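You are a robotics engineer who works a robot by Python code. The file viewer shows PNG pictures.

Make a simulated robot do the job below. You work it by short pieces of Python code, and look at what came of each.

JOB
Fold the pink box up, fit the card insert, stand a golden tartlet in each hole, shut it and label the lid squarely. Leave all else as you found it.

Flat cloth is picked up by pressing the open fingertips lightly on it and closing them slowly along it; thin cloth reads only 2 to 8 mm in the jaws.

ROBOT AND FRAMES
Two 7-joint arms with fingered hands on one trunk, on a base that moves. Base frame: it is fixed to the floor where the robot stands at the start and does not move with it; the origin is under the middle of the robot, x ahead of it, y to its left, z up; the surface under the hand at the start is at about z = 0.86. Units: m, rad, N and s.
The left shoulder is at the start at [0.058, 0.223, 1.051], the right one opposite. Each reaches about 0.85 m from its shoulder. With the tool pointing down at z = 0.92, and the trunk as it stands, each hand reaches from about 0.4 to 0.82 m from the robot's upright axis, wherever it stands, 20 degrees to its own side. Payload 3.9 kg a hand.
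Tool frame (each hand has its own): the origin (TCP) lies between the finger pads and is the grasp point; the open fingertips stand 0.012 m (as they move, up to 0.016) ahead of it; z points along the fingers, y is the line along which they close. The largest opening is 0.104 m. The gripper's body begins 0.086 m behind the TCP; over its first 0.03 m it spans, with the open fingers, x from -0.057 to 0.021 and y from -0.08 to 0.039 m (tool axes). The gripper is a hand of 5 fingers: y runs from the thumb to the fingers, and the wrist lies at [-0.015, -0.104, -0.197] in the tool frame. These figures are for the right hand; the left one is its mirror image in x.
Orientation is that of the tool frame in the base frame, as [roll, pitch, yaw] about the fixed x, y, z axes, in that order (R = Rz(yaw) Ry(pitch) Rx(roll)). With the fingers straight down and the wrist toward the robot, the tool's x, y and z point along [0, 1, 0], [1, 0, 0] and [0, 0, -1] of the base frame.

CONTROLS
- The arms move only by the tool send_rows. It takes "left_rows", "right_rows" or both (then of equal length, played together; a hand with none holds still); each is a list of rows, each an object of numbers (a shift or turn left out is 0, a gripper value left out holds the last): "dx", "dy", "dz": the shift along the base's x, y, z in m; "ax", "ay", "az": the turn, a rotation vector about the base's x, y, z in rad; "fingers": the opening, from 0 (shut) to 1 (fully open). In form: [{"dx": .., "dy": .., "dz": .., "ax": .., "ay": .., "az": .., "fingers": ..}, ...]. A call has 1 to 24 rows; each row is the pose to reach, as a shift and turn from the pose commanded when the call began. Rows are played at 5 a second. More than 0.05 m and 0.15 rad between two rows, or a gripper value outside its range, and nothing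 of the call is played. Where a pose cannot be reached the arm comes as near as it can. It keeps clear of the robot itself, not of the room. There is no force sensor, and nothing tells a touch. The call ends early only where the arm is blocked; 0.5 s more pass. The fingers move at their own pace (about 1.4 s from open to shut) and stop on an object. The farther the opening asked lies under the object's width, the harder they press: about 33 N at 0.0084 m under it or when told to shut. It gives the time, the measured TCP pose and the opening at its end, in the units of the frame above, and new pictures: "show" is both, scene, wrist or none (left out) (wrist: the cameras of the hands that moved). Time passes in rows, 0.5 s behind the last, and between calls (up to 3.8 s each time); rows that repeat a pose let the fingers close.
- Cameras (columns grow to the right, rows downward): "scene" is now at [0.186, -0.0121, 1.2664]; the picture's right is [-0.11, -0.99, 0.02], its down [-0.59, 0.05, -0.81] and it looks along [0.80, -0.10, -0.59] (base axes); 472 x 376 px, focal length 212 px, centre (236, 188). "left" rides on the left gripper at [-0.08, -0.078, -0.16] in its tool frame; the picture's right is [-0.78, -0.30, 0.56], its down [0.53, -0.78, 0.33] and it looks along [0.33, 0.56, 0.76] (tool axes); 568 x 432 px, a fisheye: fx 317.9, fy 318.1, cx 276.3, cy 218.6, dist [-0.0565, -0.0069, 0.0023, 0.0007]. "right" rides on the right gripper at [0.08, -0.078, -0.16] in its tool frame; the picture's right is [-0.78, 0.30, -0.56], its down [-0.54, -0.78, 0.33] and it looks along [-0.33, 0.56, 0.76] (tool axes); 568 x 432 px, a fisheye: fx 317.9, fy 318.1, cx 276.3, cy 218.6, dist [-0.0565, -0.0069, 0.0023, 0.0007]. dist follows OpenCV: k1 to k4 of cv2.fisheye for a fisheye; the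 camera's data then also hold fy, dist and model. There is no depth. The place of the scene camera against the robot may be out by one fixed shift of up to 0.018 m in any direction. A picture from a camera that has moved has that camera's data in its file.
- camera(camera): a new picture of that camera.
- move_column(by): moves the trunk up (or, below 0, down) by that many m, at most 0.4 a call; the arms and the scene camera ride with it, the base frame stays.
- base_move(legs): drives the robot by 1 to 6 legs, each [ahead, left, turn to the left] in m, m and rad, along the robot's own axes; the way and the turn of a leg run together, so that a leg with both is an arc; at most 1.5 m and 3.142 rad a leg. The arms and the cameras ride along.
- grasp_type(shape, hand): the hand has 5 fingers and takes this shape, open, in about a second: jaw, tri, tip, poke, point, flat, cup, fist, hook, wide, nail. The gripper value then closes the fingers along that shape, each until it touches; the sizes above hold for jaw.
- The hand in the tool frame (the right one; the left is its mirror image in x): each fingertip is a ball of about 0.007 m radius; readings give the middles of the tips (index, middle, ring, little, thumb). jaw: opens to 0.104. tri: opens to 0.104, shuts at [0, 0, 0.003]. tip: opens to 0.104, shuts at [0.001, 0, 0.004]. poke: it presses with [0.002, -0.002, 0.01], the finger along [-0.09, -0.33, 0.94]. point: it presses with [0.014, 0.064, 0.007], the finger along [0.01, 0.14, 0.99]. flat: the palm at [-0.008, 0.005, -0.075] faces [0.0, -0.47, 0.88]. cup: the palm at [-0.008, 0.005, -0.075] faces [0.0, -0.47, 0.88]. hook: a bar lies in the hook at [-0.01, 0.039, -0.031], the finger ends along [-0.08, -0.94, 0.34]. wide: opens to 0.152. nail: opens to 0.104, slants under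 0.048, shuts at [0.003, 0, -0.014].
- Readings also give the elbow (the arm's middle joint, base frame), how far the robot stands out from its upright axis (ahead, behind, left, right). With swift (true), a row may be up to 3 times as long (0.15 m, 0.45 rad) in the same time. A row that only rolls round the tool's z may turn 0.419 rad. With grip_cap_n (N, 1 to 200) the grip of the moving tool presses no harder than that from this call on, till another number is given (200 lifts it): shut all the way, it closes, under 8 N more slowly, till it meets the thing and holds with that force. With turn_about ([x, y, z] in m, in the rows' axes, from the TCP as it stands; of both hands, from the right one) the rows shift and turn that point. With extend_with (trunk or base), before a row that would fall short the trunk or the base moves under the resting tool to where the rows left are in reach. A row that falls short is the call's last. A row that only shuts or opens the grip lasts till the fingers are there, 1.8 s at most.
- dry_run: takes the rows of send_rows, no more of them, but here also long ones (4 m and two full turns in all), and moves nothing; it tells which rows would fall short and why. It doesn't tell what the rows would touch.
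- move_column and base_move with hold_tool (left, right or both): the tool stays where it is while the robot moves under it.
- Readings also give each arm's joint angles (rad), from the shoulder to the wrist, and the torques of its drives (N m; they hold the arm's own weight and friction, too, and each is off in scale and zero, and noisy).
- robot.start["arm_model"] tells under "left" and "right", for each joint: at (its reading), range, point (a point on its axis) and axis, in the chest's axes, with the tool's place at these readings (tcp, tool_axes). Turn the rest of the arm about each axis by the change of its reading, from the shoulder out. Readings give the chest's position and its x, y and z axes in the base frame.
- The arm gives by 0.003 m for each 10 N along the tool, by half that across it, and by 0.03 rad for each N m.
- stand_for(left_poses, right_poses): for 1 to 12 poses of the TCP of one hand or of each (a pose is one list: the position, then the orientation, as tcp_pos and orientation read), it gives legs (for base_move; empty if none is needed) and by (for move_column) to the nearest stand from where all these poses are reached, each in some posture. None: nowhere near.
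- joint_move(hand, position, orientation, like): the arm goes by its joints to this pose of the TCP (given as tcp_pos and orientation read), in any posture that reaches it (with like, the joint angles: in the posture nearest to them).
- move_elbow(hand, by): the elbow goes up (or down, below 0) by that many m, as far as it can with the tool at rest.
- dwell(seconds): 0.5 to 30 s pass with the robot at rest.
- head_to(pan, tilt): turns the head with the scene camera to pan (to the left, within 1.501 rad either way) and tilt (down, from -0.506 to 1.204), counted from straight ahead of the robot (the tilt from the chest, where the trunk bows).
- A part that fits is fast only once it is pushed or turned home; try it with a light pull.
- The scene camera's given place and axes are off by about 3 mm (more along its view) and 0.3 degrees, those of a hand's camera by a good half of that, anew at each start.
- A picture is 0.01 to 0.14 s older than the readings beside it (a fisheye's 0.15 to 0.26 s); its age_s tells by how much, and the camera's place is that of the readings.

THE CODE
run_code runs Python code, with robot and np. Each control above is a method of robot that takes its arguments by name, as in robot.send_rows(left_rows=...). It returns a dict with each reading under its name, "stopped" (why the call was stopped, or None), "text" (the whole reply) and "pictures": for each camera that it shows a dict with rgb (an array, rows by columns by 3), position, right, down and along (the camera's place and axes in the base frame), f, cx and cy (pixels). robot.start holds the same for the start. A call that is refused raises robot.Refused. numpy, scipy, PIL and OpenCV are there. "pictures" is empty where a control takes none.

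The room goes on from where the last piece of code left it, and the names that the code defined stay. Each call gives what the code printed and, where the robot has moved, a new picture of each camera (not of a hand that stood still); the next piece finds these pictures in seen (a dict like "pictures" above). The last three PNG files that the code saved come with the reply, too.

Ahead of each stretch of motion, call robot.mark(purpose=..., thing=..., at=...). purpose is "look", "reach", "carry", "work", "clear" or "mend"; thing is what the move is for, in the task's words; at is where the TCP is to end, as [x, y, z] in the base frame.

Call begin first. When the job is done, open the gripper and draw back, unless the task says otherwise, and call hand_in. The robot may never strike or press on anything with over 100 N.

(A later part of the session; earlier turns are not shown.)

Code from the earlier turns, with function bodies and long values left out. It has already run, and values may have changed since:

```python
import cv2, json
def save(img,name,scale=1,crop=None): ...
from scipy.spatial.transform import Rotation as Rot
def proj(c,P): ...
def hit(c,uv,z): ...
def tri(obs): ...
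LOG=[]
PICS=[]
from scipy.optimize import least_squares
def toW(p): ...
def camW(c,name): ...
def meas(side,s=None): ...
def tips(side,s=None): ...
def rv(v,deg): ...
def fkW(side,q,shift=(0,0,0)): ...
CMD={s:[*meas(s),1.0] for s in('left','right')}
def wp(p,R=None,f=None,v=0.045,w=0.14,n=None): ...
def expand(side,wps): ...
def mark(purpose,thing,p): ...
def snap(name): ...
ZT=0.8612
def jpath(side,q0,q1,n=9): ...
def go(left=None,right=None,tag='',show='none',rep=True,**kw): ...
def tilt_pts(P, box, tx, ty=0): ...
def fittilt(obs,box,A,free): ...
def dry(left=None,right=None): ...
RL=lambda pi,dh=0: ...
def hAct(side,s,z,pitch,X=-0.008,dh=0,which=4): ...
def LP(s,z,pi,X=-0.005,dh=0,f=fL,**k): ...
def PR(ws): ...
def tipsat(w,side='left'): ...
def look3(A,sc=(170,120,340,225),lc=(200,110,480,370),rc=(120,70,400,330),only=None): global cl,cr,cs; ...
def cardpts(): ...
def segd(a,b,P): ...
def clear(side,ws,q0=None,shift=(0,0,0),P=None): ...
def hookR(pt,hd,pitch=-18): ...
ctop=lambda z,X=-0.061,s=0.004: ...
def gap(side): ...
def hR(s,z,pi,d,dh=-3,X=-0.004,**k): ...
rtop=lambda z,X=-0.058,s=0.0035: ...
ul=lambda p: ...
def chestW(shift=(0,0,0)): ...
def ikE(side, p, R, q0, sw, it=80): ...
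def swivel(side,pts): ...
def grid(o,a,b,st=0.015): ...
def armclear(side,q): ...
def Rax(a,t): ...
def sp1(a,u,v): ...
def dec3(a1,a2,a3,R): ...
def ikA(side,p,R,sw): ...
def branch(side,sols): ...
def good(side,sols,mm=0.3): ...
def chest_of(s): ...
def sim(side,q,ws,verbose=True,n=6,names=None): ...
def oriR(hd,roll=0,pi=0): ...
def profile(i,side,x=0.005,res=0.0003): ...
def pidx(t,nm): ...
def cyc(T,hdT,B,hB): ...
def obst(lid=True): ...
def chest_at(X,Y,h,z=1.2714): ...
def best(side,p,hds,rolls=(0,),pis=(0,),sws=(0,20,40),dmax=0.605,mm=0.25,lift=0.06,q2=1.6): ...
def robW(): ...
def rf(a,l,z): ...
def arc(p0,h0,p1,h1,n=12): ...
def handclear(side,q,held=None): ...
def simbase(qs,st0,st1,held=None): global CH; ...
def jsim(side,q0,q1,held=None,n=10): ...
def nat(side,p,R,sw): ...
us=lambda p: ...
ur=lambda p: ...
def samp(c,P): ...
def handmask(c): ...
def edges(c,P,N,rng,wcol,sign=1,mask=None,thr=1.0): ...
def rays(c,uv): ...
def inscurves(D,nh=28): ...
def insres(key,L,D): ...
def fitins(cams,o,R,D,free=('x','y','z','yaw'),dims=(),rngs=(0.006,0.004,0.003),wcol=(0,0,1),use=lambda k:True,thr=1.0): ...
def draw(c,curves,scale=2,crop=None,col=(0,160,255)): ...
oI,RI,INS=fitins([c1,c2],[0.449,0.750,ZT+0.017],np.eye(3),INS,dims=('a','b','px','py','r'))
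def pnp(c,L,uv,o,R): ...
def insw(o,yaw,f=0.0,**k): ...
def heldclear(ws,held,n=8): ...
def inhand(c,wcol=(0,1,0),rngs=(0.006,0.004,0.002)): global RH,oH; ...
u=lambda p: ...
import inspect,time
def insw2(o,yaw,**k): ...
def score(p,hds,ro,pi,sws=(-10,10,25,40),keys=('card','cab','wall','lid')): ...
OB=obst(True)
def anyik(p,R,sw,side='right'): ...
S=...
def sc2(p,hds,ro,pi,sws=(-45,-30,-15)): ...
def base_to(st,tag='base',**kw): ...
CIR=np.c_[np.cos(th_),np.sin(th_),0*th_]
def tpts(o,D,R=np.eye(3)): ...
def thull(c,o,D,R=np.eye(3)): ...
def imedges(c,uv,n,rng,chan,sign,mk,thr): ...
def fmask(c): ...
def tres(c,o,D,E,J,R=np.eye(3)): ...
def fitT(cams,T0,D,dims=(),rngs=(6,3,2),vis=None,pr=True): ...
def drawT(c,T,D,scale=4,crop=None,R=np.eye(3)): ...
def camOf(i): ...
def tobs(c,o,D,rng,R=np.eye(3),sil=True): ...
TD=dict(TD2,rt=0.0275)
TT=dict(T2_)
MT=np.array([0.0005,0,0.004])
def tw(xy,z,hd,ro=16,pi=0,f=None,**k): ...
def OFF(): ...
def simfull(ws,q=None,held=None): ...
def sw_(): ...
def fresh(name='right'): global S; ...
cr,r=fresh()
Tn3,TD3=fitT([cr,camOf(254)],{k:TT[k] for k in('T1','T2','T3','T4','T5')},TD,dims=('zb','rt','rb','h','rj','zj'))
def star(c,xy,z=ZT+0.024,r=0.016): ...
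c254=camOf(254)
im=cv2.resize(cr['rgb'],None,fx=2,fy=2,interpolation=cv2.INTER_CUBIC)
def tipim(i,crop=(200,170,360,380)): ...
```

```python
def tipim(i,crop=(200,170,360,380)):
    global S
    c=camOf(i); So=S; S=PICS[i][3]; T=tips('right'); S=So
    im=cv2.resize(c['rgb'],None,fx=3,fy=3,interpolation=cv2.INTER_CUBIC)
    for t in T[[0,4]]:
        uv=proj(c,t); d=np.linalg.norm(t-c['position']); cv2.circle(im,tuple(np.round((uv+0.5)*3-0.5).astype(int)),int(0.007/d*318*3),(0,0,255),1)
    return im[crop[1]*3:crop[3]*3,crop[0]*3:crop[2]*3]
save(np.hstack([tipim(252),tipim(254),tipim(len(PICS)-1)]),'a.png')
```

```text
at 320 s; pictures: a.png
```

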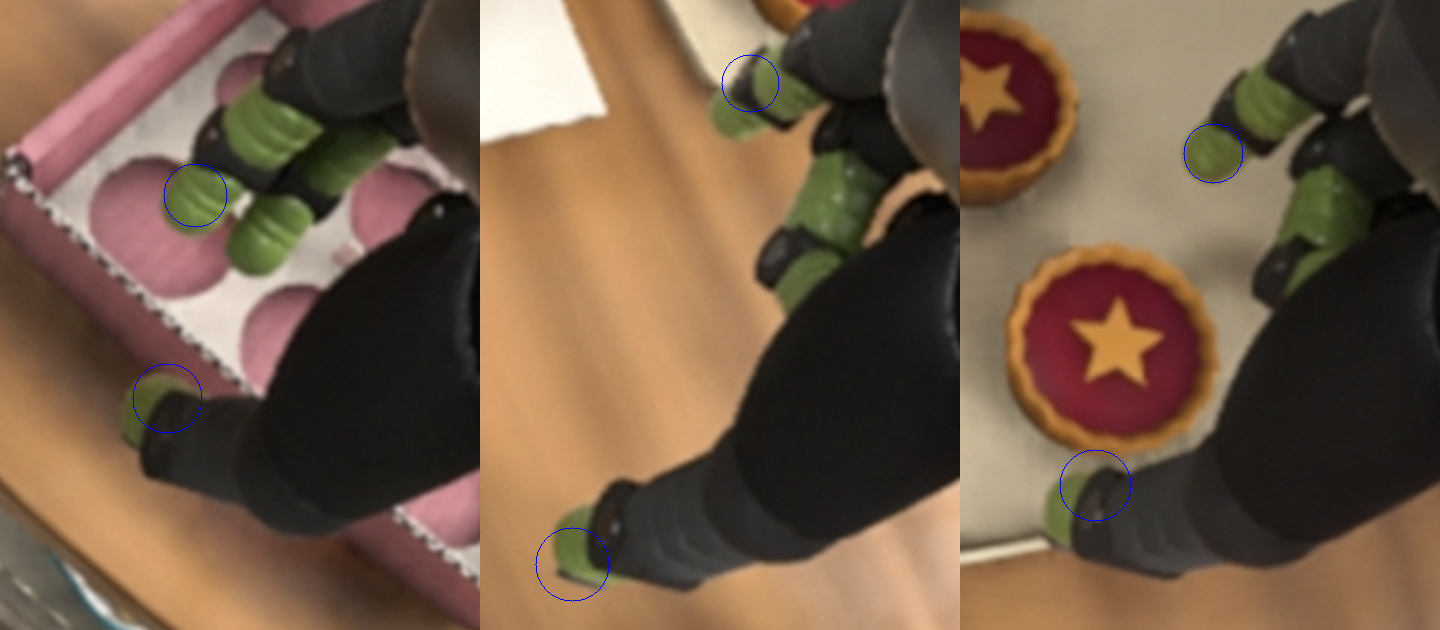

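```python
def midtip(): t=tips('right'); return (t[0]+t[4])/2
TD=dict(rt=0.0275,rb=0.0232,h=0.0207,zb=0.007,rj=0.0213,zj=0.0202)
tgt=np.array([0.3277,0.6605,ZT+0.0225]); d=tgt-midtip(); print(d)
c0=CMD['right']
r=go(right=[wp(c0[0]+d*[1,1,0.6],n=1),wp(c0[0]+d,n=2)],tag='atT1')
cr2=snap('right'); print(midtip()-[0,0,ZT])
Tn,Dn=fitT([cr2],{k:Tn3[k] for k in('T1','T2','T3')},TD,dims=('zb',))
Tn,Dn=fitT([cr2,cr],{k:Tn3[k] for k in('T1','T2','T3')},TD,dims=('zb','rt','rb','h','rj','zj'))
save(drawT(cr2,Tn,Dn,4,(160,150,400,400)),'a.png')
```

```text
[ 0.0017  0.0027 -0.0453]
atT1 rows 3 t 320.9
right tcp [0.3336 0.6631 0.8881] meas-cmd mm [-1.  -1.4  6.5] rot deg [ 0.1 -0.1  0.1] w 0.0733 q [1.197, 0.684, -1.539, 0.808, 2.176, -0.806, -0.712] elbow [0.08 0.41 1.18]
   tips [[0.3566, 0.6981, 0.8839], [0.349, 0.6473, 0.9307], [0.3621, 0.6352, 0.9338], [0.3706, 0.6273, 0.9374], [0.3086, 0.6281, 0.8846]]
[0.3326 0.6631 0.023 ]
{'T1': [0.329, 0.6641], 'T2': [0.3095, 0.7366], 'T3': [0.3078, 0.8096]} {'zb': 0.0042} n 266 mad px 0.47
{'T1': [0.3274, 0.6619], 'T2': [0.3081, 0.7334], 'T3': [0.3064, 0.8058]} {'zb': 0.0098, 'rt': 0.0266, 'rb': 0.0235, 'h': 0.0203, 'rj': 0.0212, 'zj': 0.0187} n 523 mad px 0.60
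at 321 s; pictures: scene, right, a.png
```

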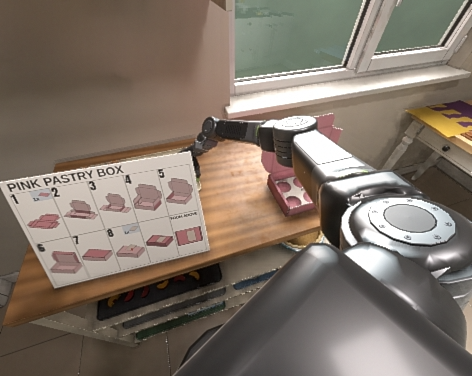

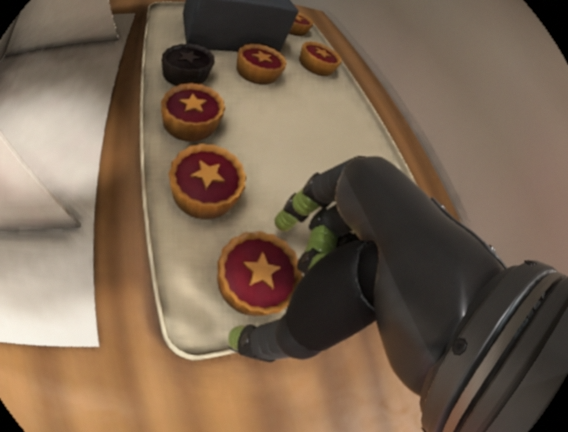

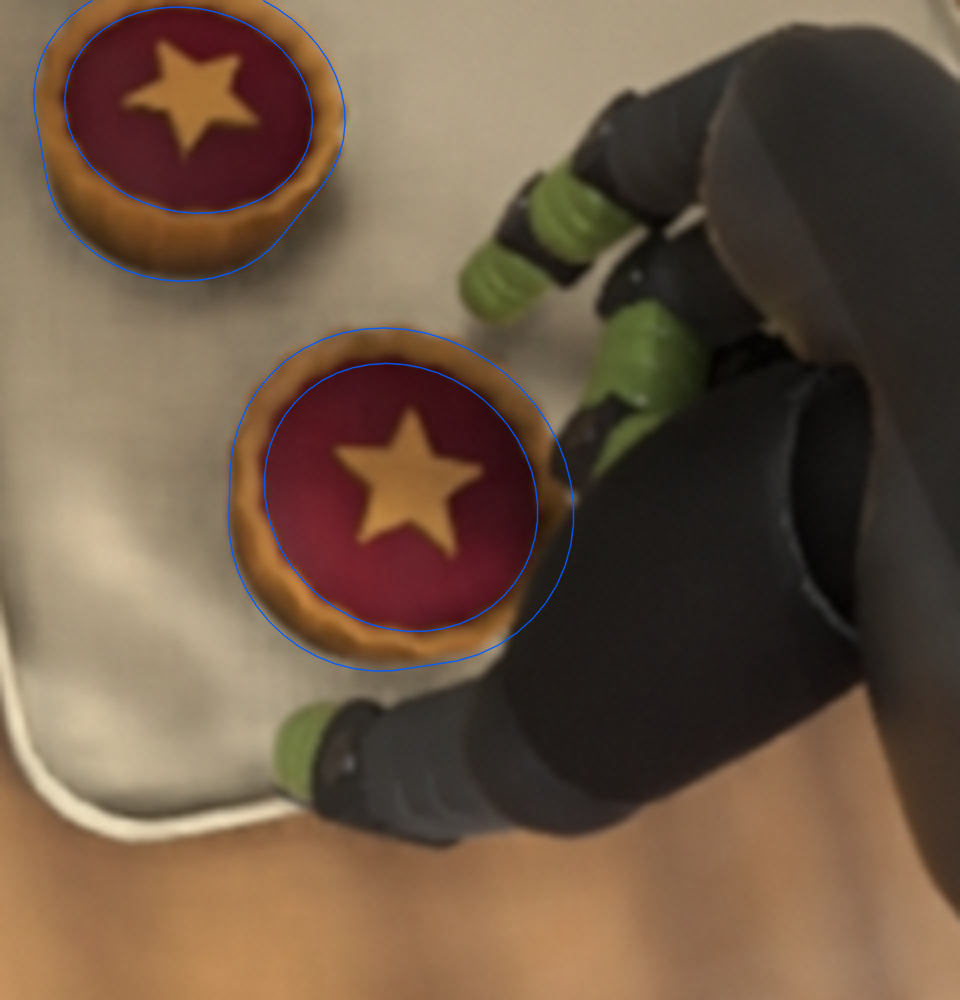

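```python
for i in range(248,len(PICS)):
    if PICS[i][1]!='right': continue
    c=camOf(i); p,R=meas('right',PICS[i][3]); print(i,PICS[i][0],((c['position']-p)@R*1000).round(1),(np.array(c['along'])@R).round(4),PICS[i][2].get('age_s'))
c=camW(seen['right'],'right'); p,R=meas('right'); print(((c['position']-p)@R*1000).round(1))
```

```text
248 snap [  79.6  -81.4 -158.7] [-0.337   0.5562  0.7597] 0.189
250 snap [  78.5  -81.4 -158.3] [-0.3372  0.5557  0.7599] 0.193
251 snap [  77.8  -81.8 -157.7] [-0.3382  0.557   0.7586] 0.213
252 snap [  78.4  -82.4 -158.2] [-0.3394  0.5573  0.7577] 0.208
254 snap [  75.7  -80.9 -158.2] [-0.3389  0.5561  0.7589] 0.216
256 snap [  78.4  -82.6 -158.7] [-0.3383  0.5574  0.7582] 0.189
257 snap [  78.4  -82.6 -158.7] [-0.3383  0.5574  0.7582] 0.189
258 snap [  77.6  -81.1 -157.3] [-0.3369  0.5594  0.7573] 0.193
[  77.6  -81.1 -157.3]
at 321 s; pictures: none, as the robot has not moved
```

```python
ii=[i for i in range(236,len(PICS)) if PICS[i][1]=='right']
CT=np.mean([(camOf(i)['position']-meas('right',PICS[i][3])[0])@meas('right',PICS[i][3])[1] for i in ii],0)
cax=lambda c:np.array([c['right'],c['down'],c['along']]).T
CR=Rot.from_matrix([meas('right',PICS[i][3])[1].T@cax(camOf(i)) for i in ii]).mean().as_matrix(); print(CT)
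def toolOf(c): R=cax(c)@CR.T; return np.array(c['position'])-R@CT,R
def fit1(c,xy,zb,D=None,rngs=(6,3,2)):
    T,Dn=fitT([c],{'t':xy},dict(D or TD,zb=zb),dims=('zb',),rngs=rngs); return np.r_[T['t'],ZT+Dn['zb']]
o=fit1(cr2,[0.329,0.664],0.004)
p,R=toolOf(cr2); m=p+R@MT; print('mid',m-[0,0,ZT],'top',o+[0,0,TD['h']-ZT]); d=o+[0,0,TD['h']-0.0055]-m; print(d, d@rv([0,0,1],55))
```

```text
[ 0.0778 -0.0815 -0.1584]
{'t': [0.3287, 0.6637]} {'zb': 0.0052} n 83 mad px 0.77
mid [0.3328 0.6649 0.0223] top [0.3287 0.6637 0.0259]
[-0.0041 -0.0012 -0.0019] [-0.0033  0.0027 -0.0019]
at 321 s; pictures: none, as the robot has not moved
```

```python
c0=CMD['right']; p1=c0[0]+d
r=go(right=[wp(p1,f=0.66,n=1),wp(p1,f=0.0,n=1)],tag='gripT1',grip_cap_n=4)
cr3=snap('right'); o=fit1(cr3,[0.329,0.664],0.004); p,R=toolOf(cr3); print('in hand',((o+[0,0,TD['h']]-p)@R).round(4), S['right_fingertips'])
save(drawT(cr3,{'t':o},TD,4,(160,150,400,400)),'a.png')
```

```text
gripT1 rows 2 t 322.8
right tcp [0.3304 0.6602 0.8827] meas-cmd mm [-0.1 -3.1  3.1] rot deg [ 0.1 -0.1  0.1] w 0.0482 q [1.189, 0.695, -1.539, 0.829, 2.171, -0.792, -0.707] elbow [0.07 0.41 1.18]
   tips [[0.3447, 0.6844, 0.8795], [0.3466, 0.6438, 0.9292], [0.3596, 0.6312, 0.9326], [0.3687, 0.6243, 0.9358], [0.3093, 0.6319, 0.8793]]
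{'t': [0.3267, 0.6602]} {'zb': 0.0132} n 20 mad px 0.79
in hand [ 0.0055 -0.0039 -0.0108] [[0.0011, 0.028, 0.0037], [-0.009, -0.0041, -0.051], [-0.0252, -0.007, -0.0591], [-0.0353, -0.0075, -0.0654], [0.0002, -0.0353, 0.0035]]
at 323 s; pictures: scene, right, a.png
```

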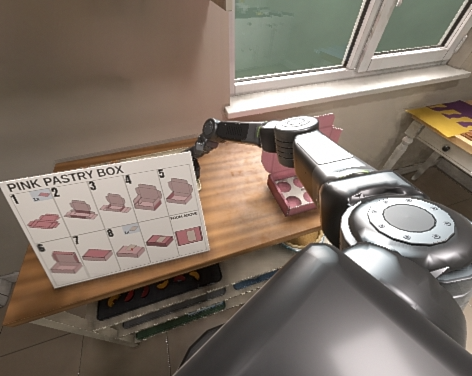

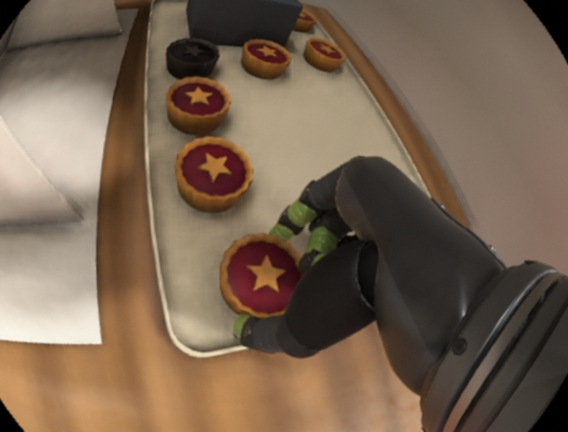

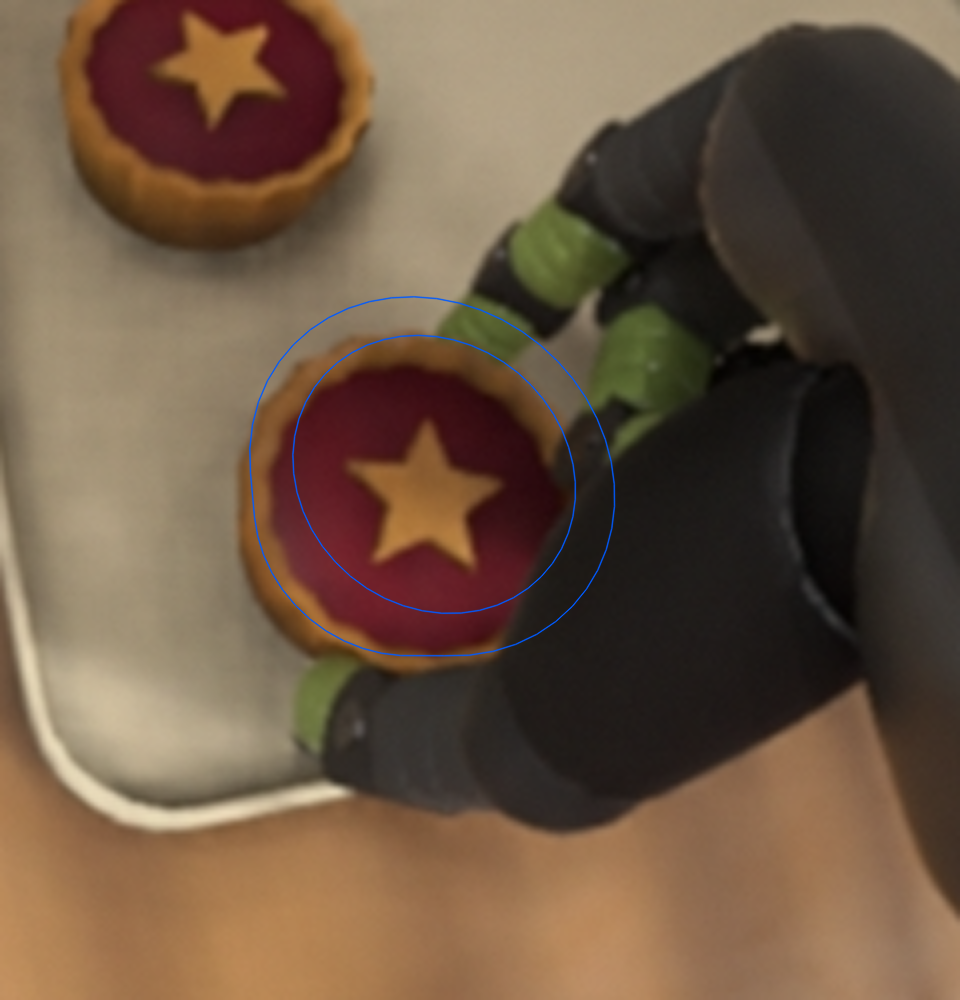

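```python
def fit1(c,xy,zb,D=None,rngs=(10,6,3,2),pr=True):
    D=dict(D or TD,zb=zb); xy=np.array(xy,float)
    for _ in range(3): xy=hit(c,star(c,xy,ZT+zb+0.022,0.017),ZT+zb+0.022)[:2]
    T,Dn=fitT([c],{'t':xy},D,dims=('zb',),rngs=rngs[1:],pr=pr); return np.r_[T['t'],ZT+Dn['zb']]
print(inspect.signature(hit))
o=fit1(cr3,[0.328,0.659],0.004); p,R=toolOf(cr3); tH=(o-p)@R; print('in hand top',((o+[0,0,TD['h']]-p)@R).round(4),'mid',p+R@MT-[0,0,ZT])
save(drawT(cr3,{'t':o},TD,4,(160,150,400,400)),'a.png')
IC=np.array([0.1430,0.2564]); HO={n:np.r_[IC+[sx*0.0377,sy*0.0715]] for n,(sx,sy) in dict(FL=(-1,1),FM=(-1,0),FR=(-1,-1),BL=(1,1),BM=(1,0),BR=(1,-1)).items()}
c0=CMD['right']
ws=[wp(c0[0]+[0,0,0.05],c0[1]),tw([0.27,0.59],0.965,45),tw([0.15,0.50],0.975,10),tw([0.13,0.39],0.97,-30),tw(HO['BL'],ZT+0.075,-48),tw(HO['BL'],ZT+0.023,-48)]
q=simfull(ws); dry(right=ws)
```

```text
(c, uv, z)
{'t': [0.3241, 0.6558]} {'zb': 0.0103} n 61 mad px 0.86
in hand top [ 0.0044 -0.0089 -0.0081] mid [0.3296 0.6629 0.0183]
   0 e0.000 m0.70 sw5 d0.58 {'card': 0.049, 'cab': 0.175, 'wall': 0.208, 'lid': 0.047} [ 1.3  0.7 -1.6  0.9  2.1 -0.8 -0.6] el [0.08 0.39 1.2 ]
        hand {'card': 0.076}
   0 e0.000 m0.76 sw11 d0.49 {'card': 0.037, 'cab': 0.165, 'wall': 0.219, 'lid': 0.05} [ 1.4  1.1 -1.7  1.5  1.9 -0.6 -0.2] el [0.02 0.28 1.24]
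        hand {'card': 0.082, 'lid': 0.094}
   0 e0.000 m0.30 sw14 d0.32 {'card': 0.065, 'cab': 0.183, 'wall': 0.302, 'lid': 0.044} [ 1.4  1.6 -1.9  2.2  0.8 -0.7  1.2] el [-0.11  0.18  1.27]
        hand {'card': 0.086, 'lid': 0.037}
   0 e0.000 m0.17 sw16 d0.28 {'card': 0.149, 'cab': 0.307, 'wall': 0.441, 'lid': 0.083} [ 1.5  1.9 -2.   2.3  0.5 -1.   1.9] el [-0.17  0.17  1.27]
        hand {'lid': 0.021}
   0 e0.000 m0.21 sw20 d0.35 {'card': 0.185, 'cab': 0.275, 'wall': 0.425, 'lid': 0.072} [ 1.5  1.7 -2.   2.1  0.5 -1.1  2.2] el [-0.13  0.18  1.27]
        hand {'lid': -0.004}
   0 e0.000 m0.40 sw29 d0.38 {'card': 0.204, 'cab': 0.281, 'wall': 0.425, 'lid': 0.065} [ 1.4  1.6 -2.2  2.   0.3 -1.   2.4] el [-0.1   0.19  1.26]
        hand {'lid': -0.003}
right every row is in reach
at 323 s; pictures: scene, a.png
```

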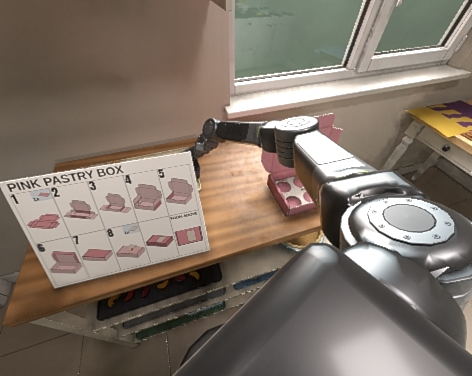

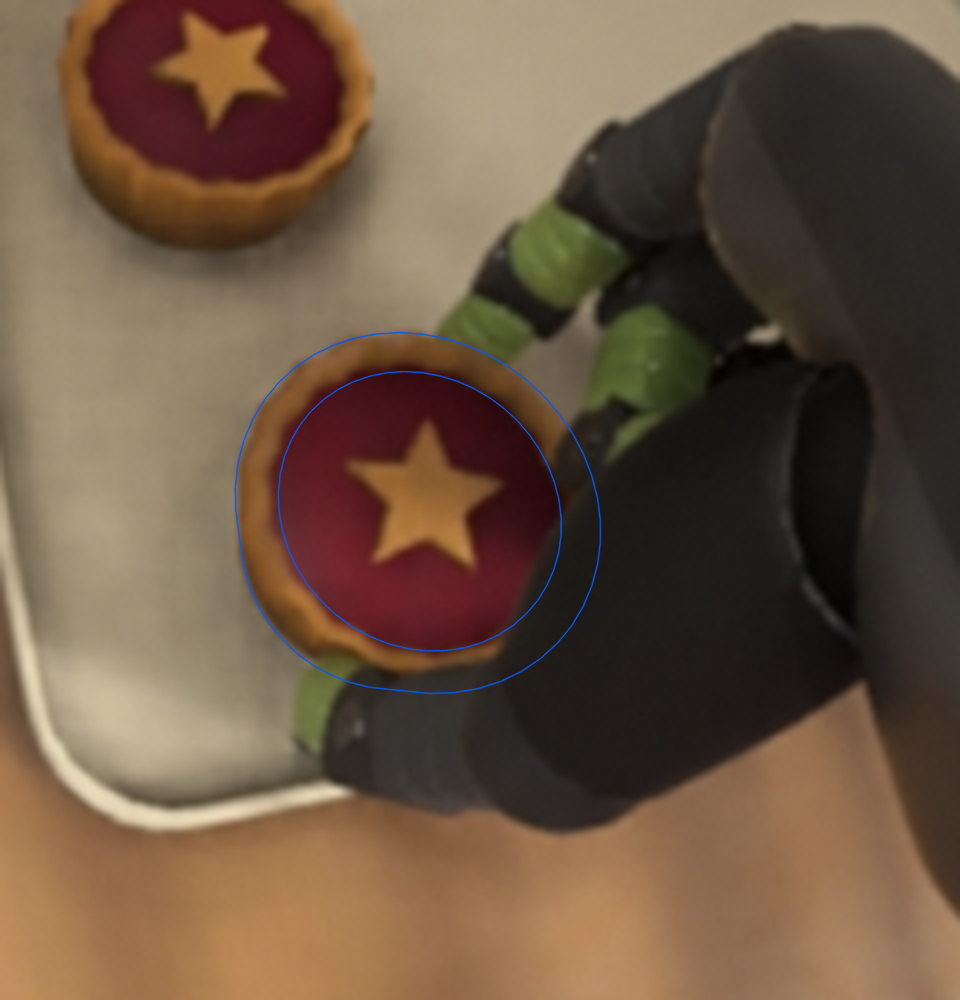

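```python
HTIP=np.array([[0.001,0.028,0.004],[0.004,0.038,-0.012],[0.008,0.045,-0.035],[0.012,0.034,-0.075],[-0.01,0.025,-0.035],[-0.028,0.024,-0.042],[-0.045,0.018,-0.05],[-0.048,0.03,-0.09],[0,-0.038,0.003],[0,-0.045,-0.025],[0.005,-0.05,-0.06],[0.02,0,0.012],[-0.02,0,0.012]])
def handclear(side,q,held=None,H=None):
    p,R,pts,_=fkW(side,q); sx=-1 if side=='left' else 1
    H=(HTIP if HMODE=='tip' and side=='right' else np.array([[x,y,z] for x in(-0.05,0.018) for y in(-0.06,0,0.065) for z in(0.003,-0.05)]))*[sx,1,1]
    if held is not None: H=np.vstack([H,held])
    H=p+H@R.T
    return {k:round(float(T.query(H)[0].min()-0.009),3) for k,T in OB.items()}
HMODE='tip'
MT=np.array([0.0012,-0.0055,0.0036])
ws=[wp(c0[0]+[0,0,0.045],c0[1]),tw([0.275,0.59],0.96,48),tw([0.16,0.50],0.97,30),tw([0.135,0.385],0.97,5),tw([0.15,0.32],0.96,-40),tw(HO['BL'],ZT+0.075,-54),tw(HO['BL'],ZT+0.023,-54)]
q=simfull(ws); dry(right=ws); print(len(expand('right',ws[:-1])))
```

```text
0 e0.000 m0.70 sw5 d0.58 {'card': 0.05, 'cab': 0.179, 'wall': 0.208, 'lid': 0.046} [ 1.3  0.7 -1.6  0.9  2.1 -0.8 -0.6] el [0.08 0.39 1.2 ]
        hand {'card': 0.09}
   0 e0.000 m0.75 sw10 d0.51 {'card': 0.041, 'cab': 0.164, 'wall': 0.218, 'lid': 0.048} [ 1.4  1.1 -1.7  1.4  2.  -0.7 -0.3] el [0.03 0.29 1.24]
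        hand {'card': 0.082}
   0 e0.000 m0.51 sw14 d0.37 {'card': 0.066, 'cab': 0.175, 'wall': 0.286, 'lid': 0.031} [ 1.4  1.6 -1.8  2.   1.4 -0.5  0.4] el [-0.09  0.19  1.27]
        hand {'card': 0.082, 'lid': 0.042}
   0 e0.000 m0.41 sw18 d0.35 {'card': 0.166, 'cab': 0.271, 'wall': 0.405, 'lid': 0.047} [ 1.4  1.9 -1.9  2.1  1.1 -0.5  0.8] el [-0.19  0.16  1.28]
        hand {'lid': 0.023}
   0 e0.000 m0.34 sw12 d0.33 {'card': 0.228, 'cab': 0.289, 'wall': 0.449, 'lid': 0.089} [ 1.7  1.9 -2.1  2.2  0.5 -1.   1.8] el [-0.2   0.16  1.25]
        hand {'lid': 0.041}
   0 e0.000 m0.33 sw17 d0.35 {'card': 0.205, 'cab': 0.268, 'wall': 0.414, 'lid': 0.069} [ 1.7  1.7 -2.2  2.1  0.5 -1.1  2.2] el [-0.13  0.18  1.26]
        hand {'lid': 0.02}
   0 e0.000 m0.33 sw28 d0.38 {'card': 0.205, 'cab': 0.275, 'wall': 0.414, 'lid': 0.054} [ 1.5  1.6 -2.2  2.   0.4 -1.   2.4] el [-0.09  0.19  1.26]
        hand {'lid': 0.016}
right every row is in reach
20
at 323 s; pictures: scene
```

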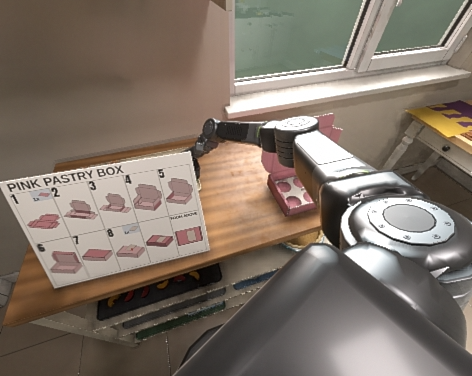

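```python
mark('carry','golden tartlet',ws[-1]['p'])
ws[0]['n']=2
r=go(right=ws[:3],tag='carT1'); print('sw',sw_(),S['right_fingertips'])
cr=snap('right'); cs=snap('scene'); cl=snap('left')
p,R=toolOf(cr); uv=proj(cs,p); print(uv,proj(cl,p))
save(cs,'b.png',8,(int(uv[0])-50,int(uv[1])-70,int(uv[0])+60,int(uv[1])+25)); save(cr,'a.png',4,(160,150,400,400))
```

```text
carT1 rows 9 t 325.3
right tcp [0.1622 0.4976 0.9749] meas-cmd mm [-3.6 -3.3  3.8] rot deg [-0.2 -0.2  0.2] w 0.0479 q [1.328, 1.616, -1.726, 2.025, 1.443, -0.515, 0.375] elbow [-0.1   0.19  1.27]
   tips [[0.1865, 0.5121, 0.9717], [0.1709, 0.4751, 1.0261], [0.1778, 0.4594, 1.0287], [0.1834, 0.4475, 1.0299], [0.1312, 0.4808, 0.9715]]
sw 14.063321730409566 [[-0.0006, 0.0283, 0.0032], [-0.009, -0.0038, -0.0557], [-0.0247, -0.0057, -0.0629], [-0.037, -0.0069, -0.0676], [0.0002, -0.0353, 0.0035]]
[243.91   182.6894] [483.0127  -2.3038]
at 325 s; pictures: scene, right, b.png, a.png
```

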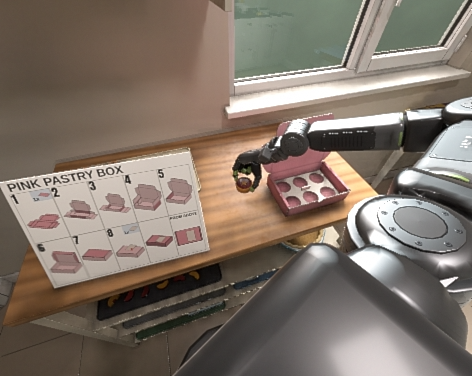

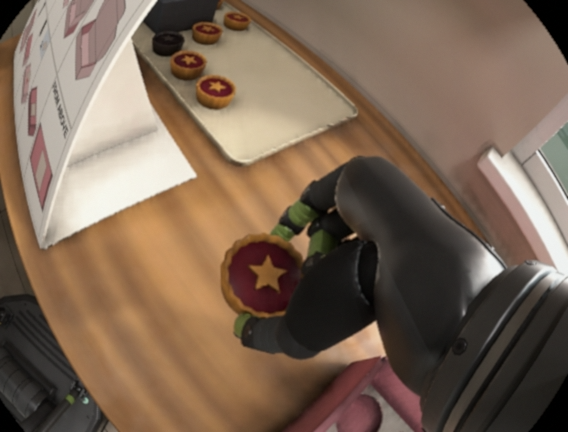

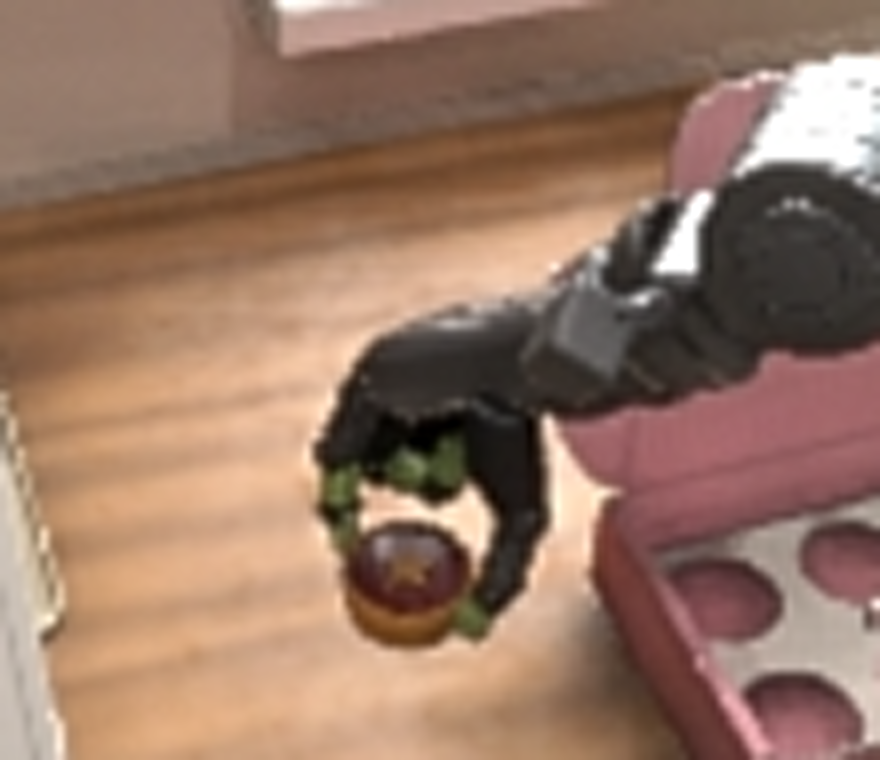

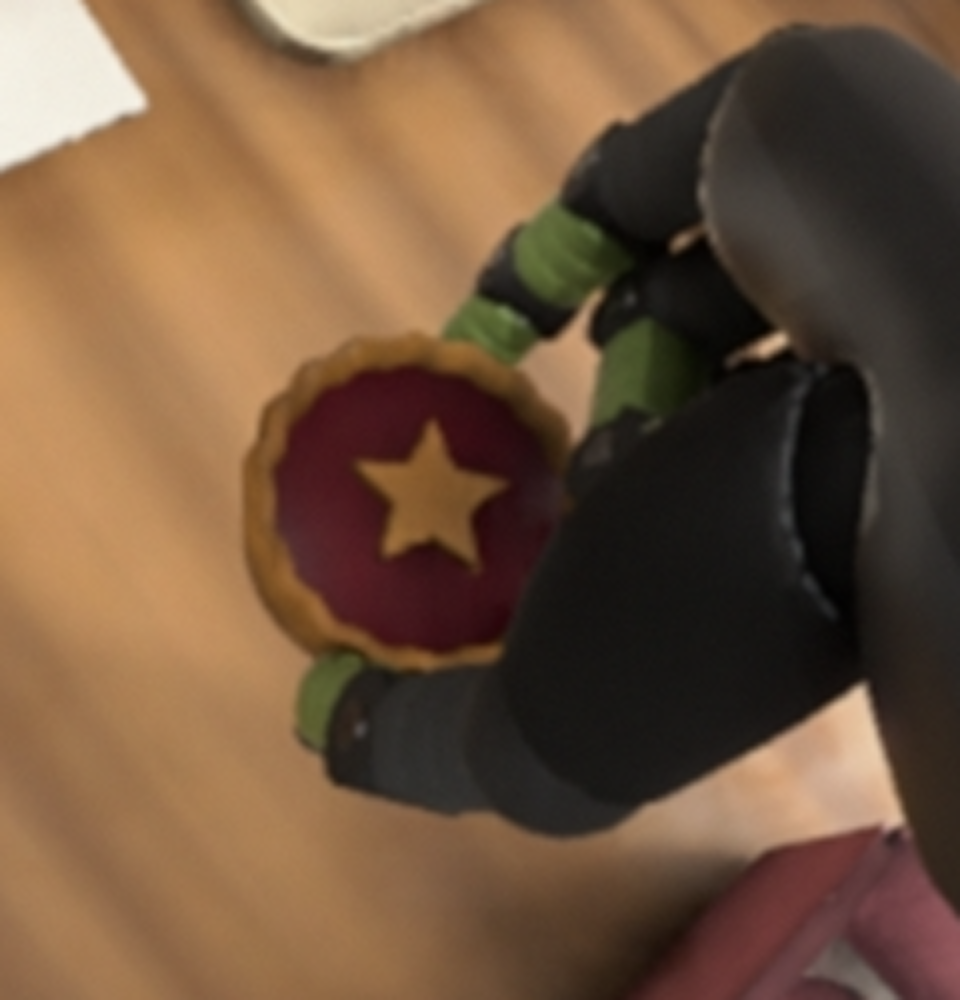

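```python
def OFF(): return np.array([0.002,0.002,-0.0035])
ws=[tw([0.135,0.385],0.97,5),tw([0.15,0.32],0.955,-40),tw(HO['BL'],ZT+0.062,-54)]
r=go(right=ws,tag='hovBL'); print('sw',sw_(),S['right_fingertips'])
cr=snap('right'); cs=snap('scene')
save(cr,'a.png',2); save(cs,'b.png',6,(230,100,380,230))
```

```text
hovBL rows 12 t 328.2
right tcp [0.1834 0.3221 0.9251] meas-cmd mm [-0.8 -2.   2.3] rot deg [-0.1  0.2  0.2] w 0.0477 q [1.674, 1.688, -2.243, 2.061, 0.485, -1.126, 2.257] elbow [-0.12  0.18  1.26]
   tips [[0.2003, 0.2995, 0.9218], [0.1619, 0.3111, 0.9762], [0.147, 0.3026, 0.9789], [0.1357, 0.2958, 0.9801], [0.1635, 0.3513, 0.9218]]
sw 19.185831797393487 [[-0.0006, 0.0283, 0.0032], [-0.009, -0.0038, -0.0557], [-0.0247, -0.0057, -0.0629], [-0.037, -0.0069, -0.0676], [0.0002, -0.0353, 0.0035]]
at 328 s; pictures: scene, right, a.png, b.png
```

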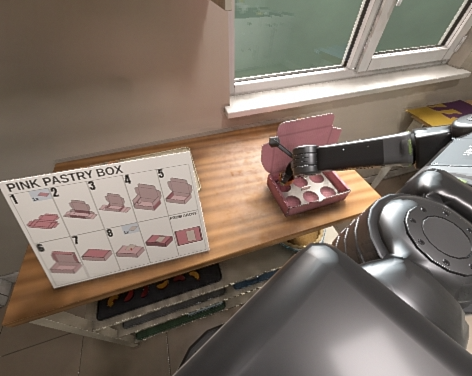

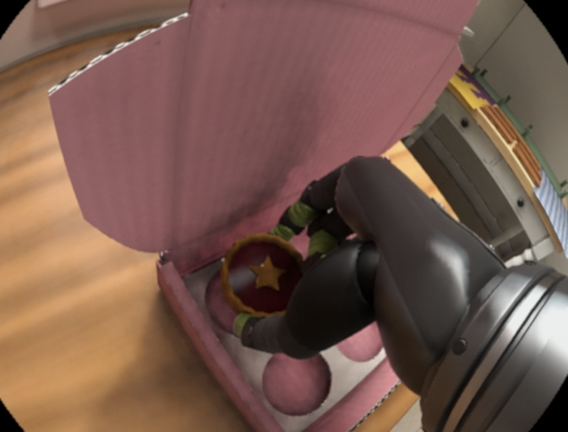

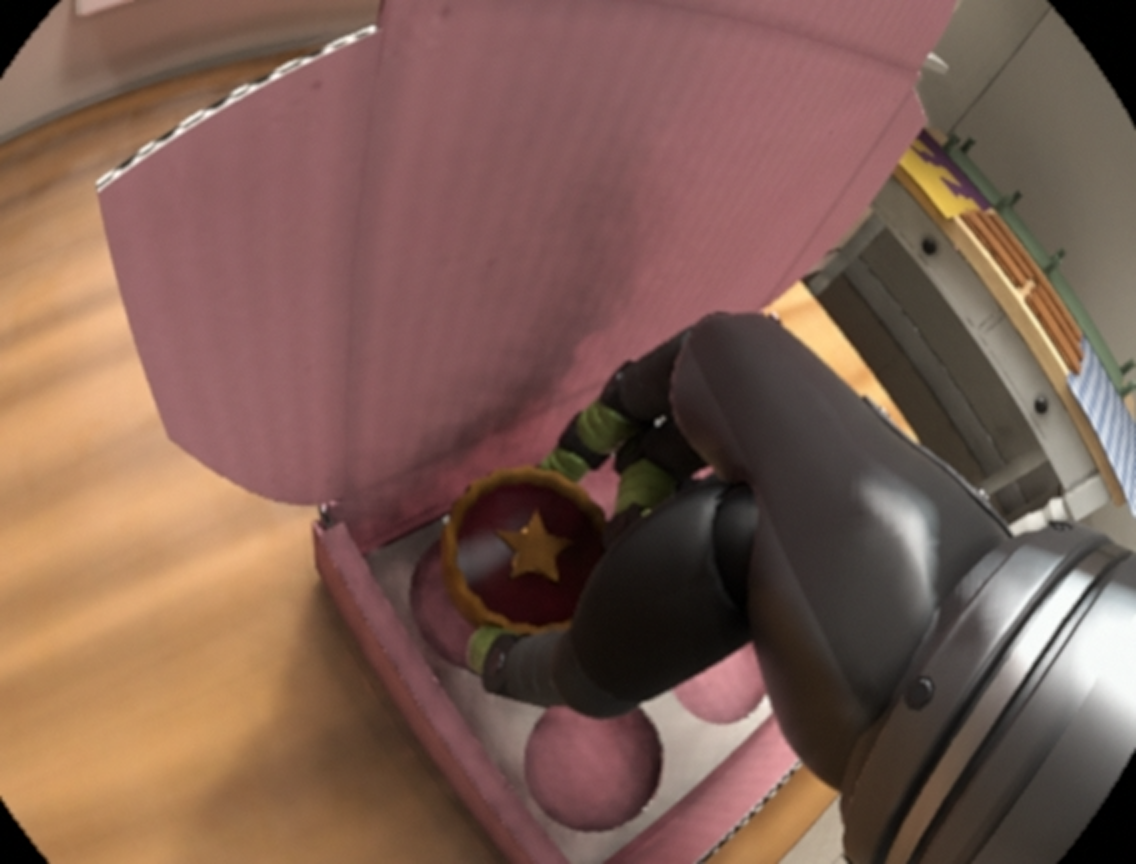

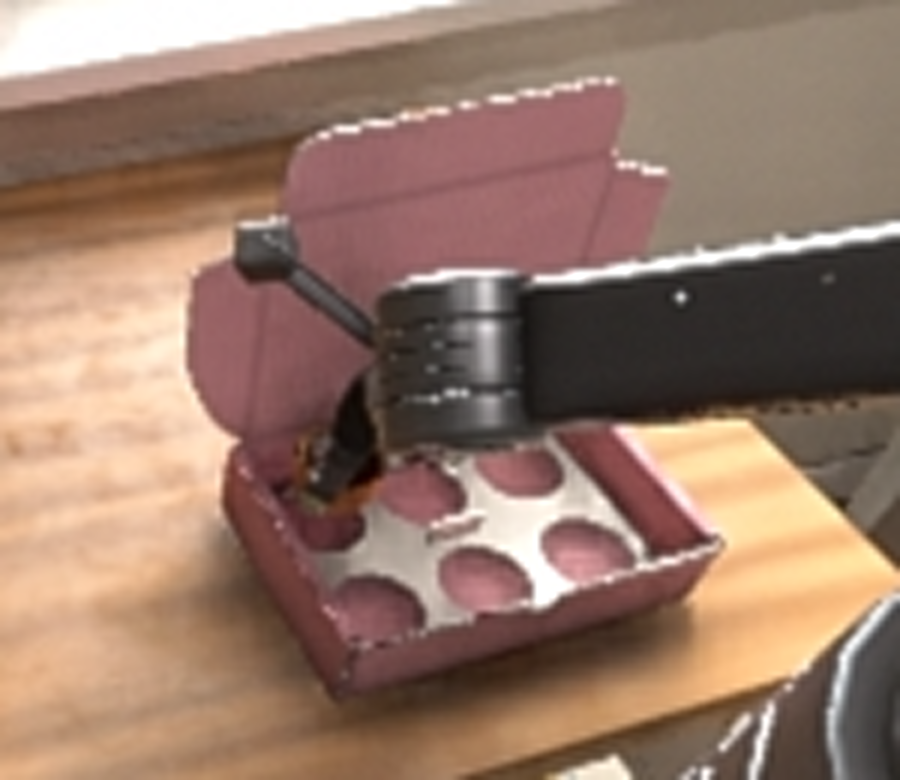

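```python
HM=np.zeros((432,568),np.uint8)
cv2.fillPoly(HM,[np.array([(218,275),(224,248),(243,231),(268,229),(280,205),(305,180),(335,165),(345,152),(385,152),(568,270),(568,432),(420,432),(412,392),(385,365),(372,328),(325,350),(305,363),(280,357),(240,350),(230,335),(232,312),(221,298)])],1); HM=HM>0
def fitholes(c,o,yaw=0.,names=None,free=('x','y','z','yaw'),rngs=(7,4,2),mask=None,pr=True):
    im=c['rgb'].astype(float); ch=200*im[...,1]/(im[...,0]+8); mk=HM if mask is None else mask; o=np.array(o,float)
    HC={n:np.array([sx*INS['px'],sy*INS['py'],0]) for n,(sx,sy) in dict(FL=(-1,1),FM=(-1,0),FR=(-1,-1),BL=(1,1),BM=(1,0),BR=(1,-1)).items()}
    for rng in rngs:
        ob=[]
        for n in names or HC:
            uv=proj(c,o+(HC[n]+INS['r']*CIR)@rv([0,0,1],yaw).T); d=np.roll(uv,-1,0)-np.roll(uv,1,0); nn=np.c_[d[:,1],-d[:,0]]/np.linalg.norm(d,axis=1)[:,None]; nn*=np.sign(((uv-uv.mean(0))*nn).sum(1))[:,None]
            E=imedges(c,uv,nn,rng,ch,1,mk,5)
            if len(E)>3: ob.append((n,rays(c,E),E))
        pos=np.array(c['position'])
        def un(x): v=dict(zip(free,x)); g=lambda k:v.get(k,0.); return o+[g('x'),g('y'),g('z')],yaw+g('yaw')*500
        def f(x):
            oo,yy=un(x); return np.concatenate([np.linalg.norm(((pos+d*((oo[2]-pos[2])/d[:,2])[:,None]-oo)@rv([0,0,1],yy)-HC[n])[:,:2],axis=1)-INS['r'] for n,d,_ in ob])*1000
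        so=least_squares(f,np.zeros(len(free)),x_scale=0.001,loss='cauchy',f_scale=0.4); o,yaw=un(so.x)
    if pr: print('insert',(o-[0,0,ZT]).round(4),'yaw %.1f'%yaw,{n:len(d) for n,d,_ in ob},'mad %.2f'%np.median(np.abs(so.fun)))
    return o,yaw,{n:o+rv([0,0,1],yaw)@HC[n] for n in HC}
def drawH(c,H,scale=3,crop=None,im=None):
    crop=crop or (0,0,568,432)
    if im is None: im=cv2.resize(np.ascontiguousarray(np.clip(c['rgb'][crop[1]:crop[3],crop[0]:crop[2]]*1.4,0,255).astype(np.uint8)),None,fx=scale,fy=scale,interpolation=cv2.INTER_CUBIC)
    for v in H.values(): cv2.polylines(im,[np.round(((proj(c,v+INS['r']*CIR)-crop[:2]+0.5)*scale-0.5)*16).astype(np.int32)],True,(0,255,90),1,cv2.LINE_AA,4)
    return im
oI,yI,HH=fitholes(cr,[0.143,0.2564,ZT+0.013],names=('FL','FM','BL'))
oI2,yI2,HH2=fitholes(cr,[0.143,0.2564,ZT+0.013],names=('FL','FM','BL'),free=('x','y','yaw'))
p,R=toolOf(cr); m=p+R@MT; print('mid',m-[0,0,ZT],HH['BL']-m,HH2['BL']-m)
o=m-[0,0,TD['h']-0.0075]
save(drawH(cr,HH,4,(170,180,400,430),drawT(cr,{'t':o},TD,4,(170,180,400,430))),'a.png')
```

```text
insert [0.1424 0.2573 0.0113] yaw -0.5 {'FL': 36, 'FM': 14, 'BL': 16} mad 0.27
insert [0.1425 0.2576 0.013 ] yaw -0.5 {'FL': 36, 'FM': 14, 'BL': 15} mad 0.24
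mid [0.182  0.3272 0.0603] [-0.0013  0.0013 -0.049 ] [-0.0012  0.0016 -0.0473]
at 328 s; pictures: a.png
```

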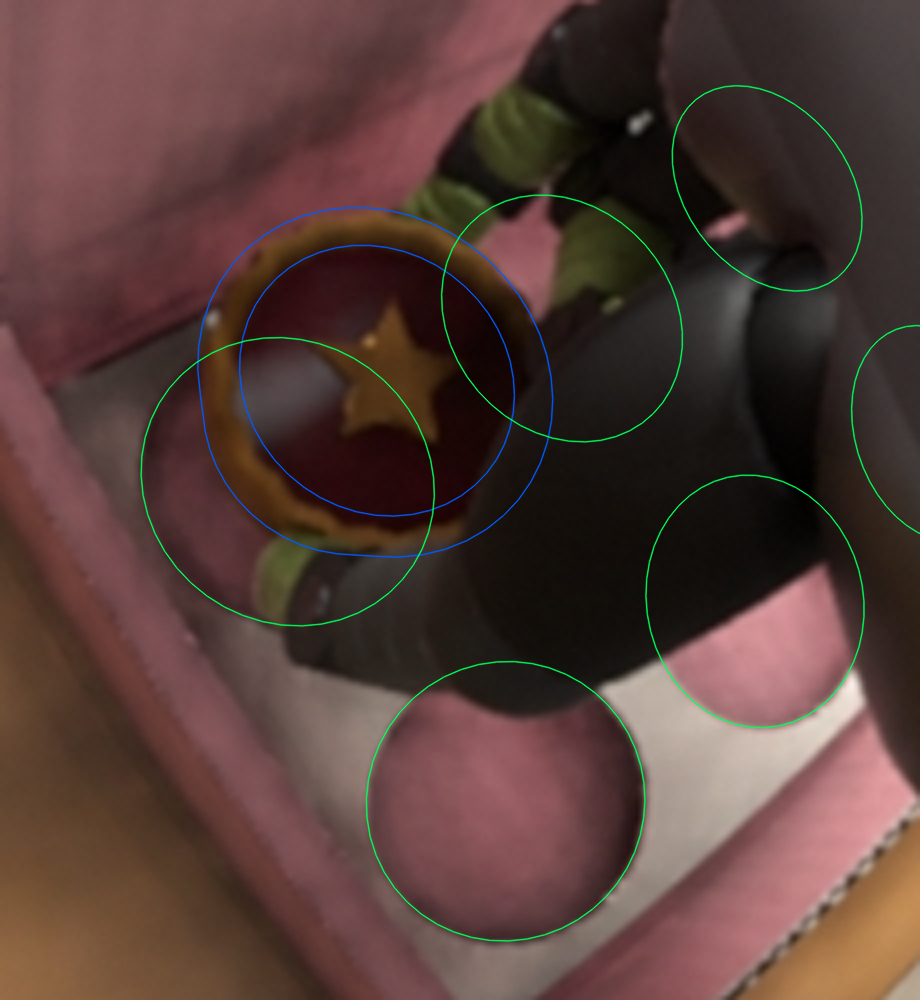

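```python
c0=CMD['right']; d=np.array([-0.0015,0.0015,-0.0395])
r=go(right=[wp(c0[0]+d*[1,1,0.55],n=1),wp(c0[0]+d,n=2)],tag='inBL'); print(S['right_fingertips'])
cr=snap('right')
oI,yI,HH=fitholes(cr,oI,yI,names=('FL','FM','BL'))
p,R=toolOf(cr); m=p+R@MT; print('mid',m-[0,0,ZT],HH['BL']-m)
o=m-[0,0,TD['h']-0.0075]
save(np.hstack([drawH(cr,{},4,(170,180,380,430)),drawH(cr,HH,4,(170,180,380,430),drawT(cr,{'t':o},TD,4,(170,180,380,430)))]),'a.png')
```

```text
inBL rows 3 t 329.3
right tcp [0.1809 0.3251 0.8895] meas-cmd mm [-1.8 -0.6  6.2] rot deg [0.2 0.2 0.4] w 0.0478 q [1.599, 1.595, -2.313, 1.995, 0.407, -1.052, 2.414] elbow [-0.1   0.19  1.26]
   tips [[0.1979, 0.3025, 0.8861], [0.1594, 0.3138, 0.9406], [0.1446, 0.3052, 0.9432], [0.1333, 0.2983, 0.9443], [0.1596, 0.3531, 0.8863]]
[[-0.0006, 0.0283, 0.0032], [-0.009, -0.0038, -0.0557], [-0.0247, -0.0057, -0.0629], [-0.037, -0.0069, -0.0676], [-0.0014, -0.0351, 0.0031]]
insert [0.1431 0.2596 0.0114] yaw 0.1 {'FL': 34, 'FM': 5, 'BL': 12} mad 0.31
mid [0.1794 0.3321 0.0242] [ 0.0013 -0.0009 -0.0128]
at 329 s; pictures: scene, right, a.png
```

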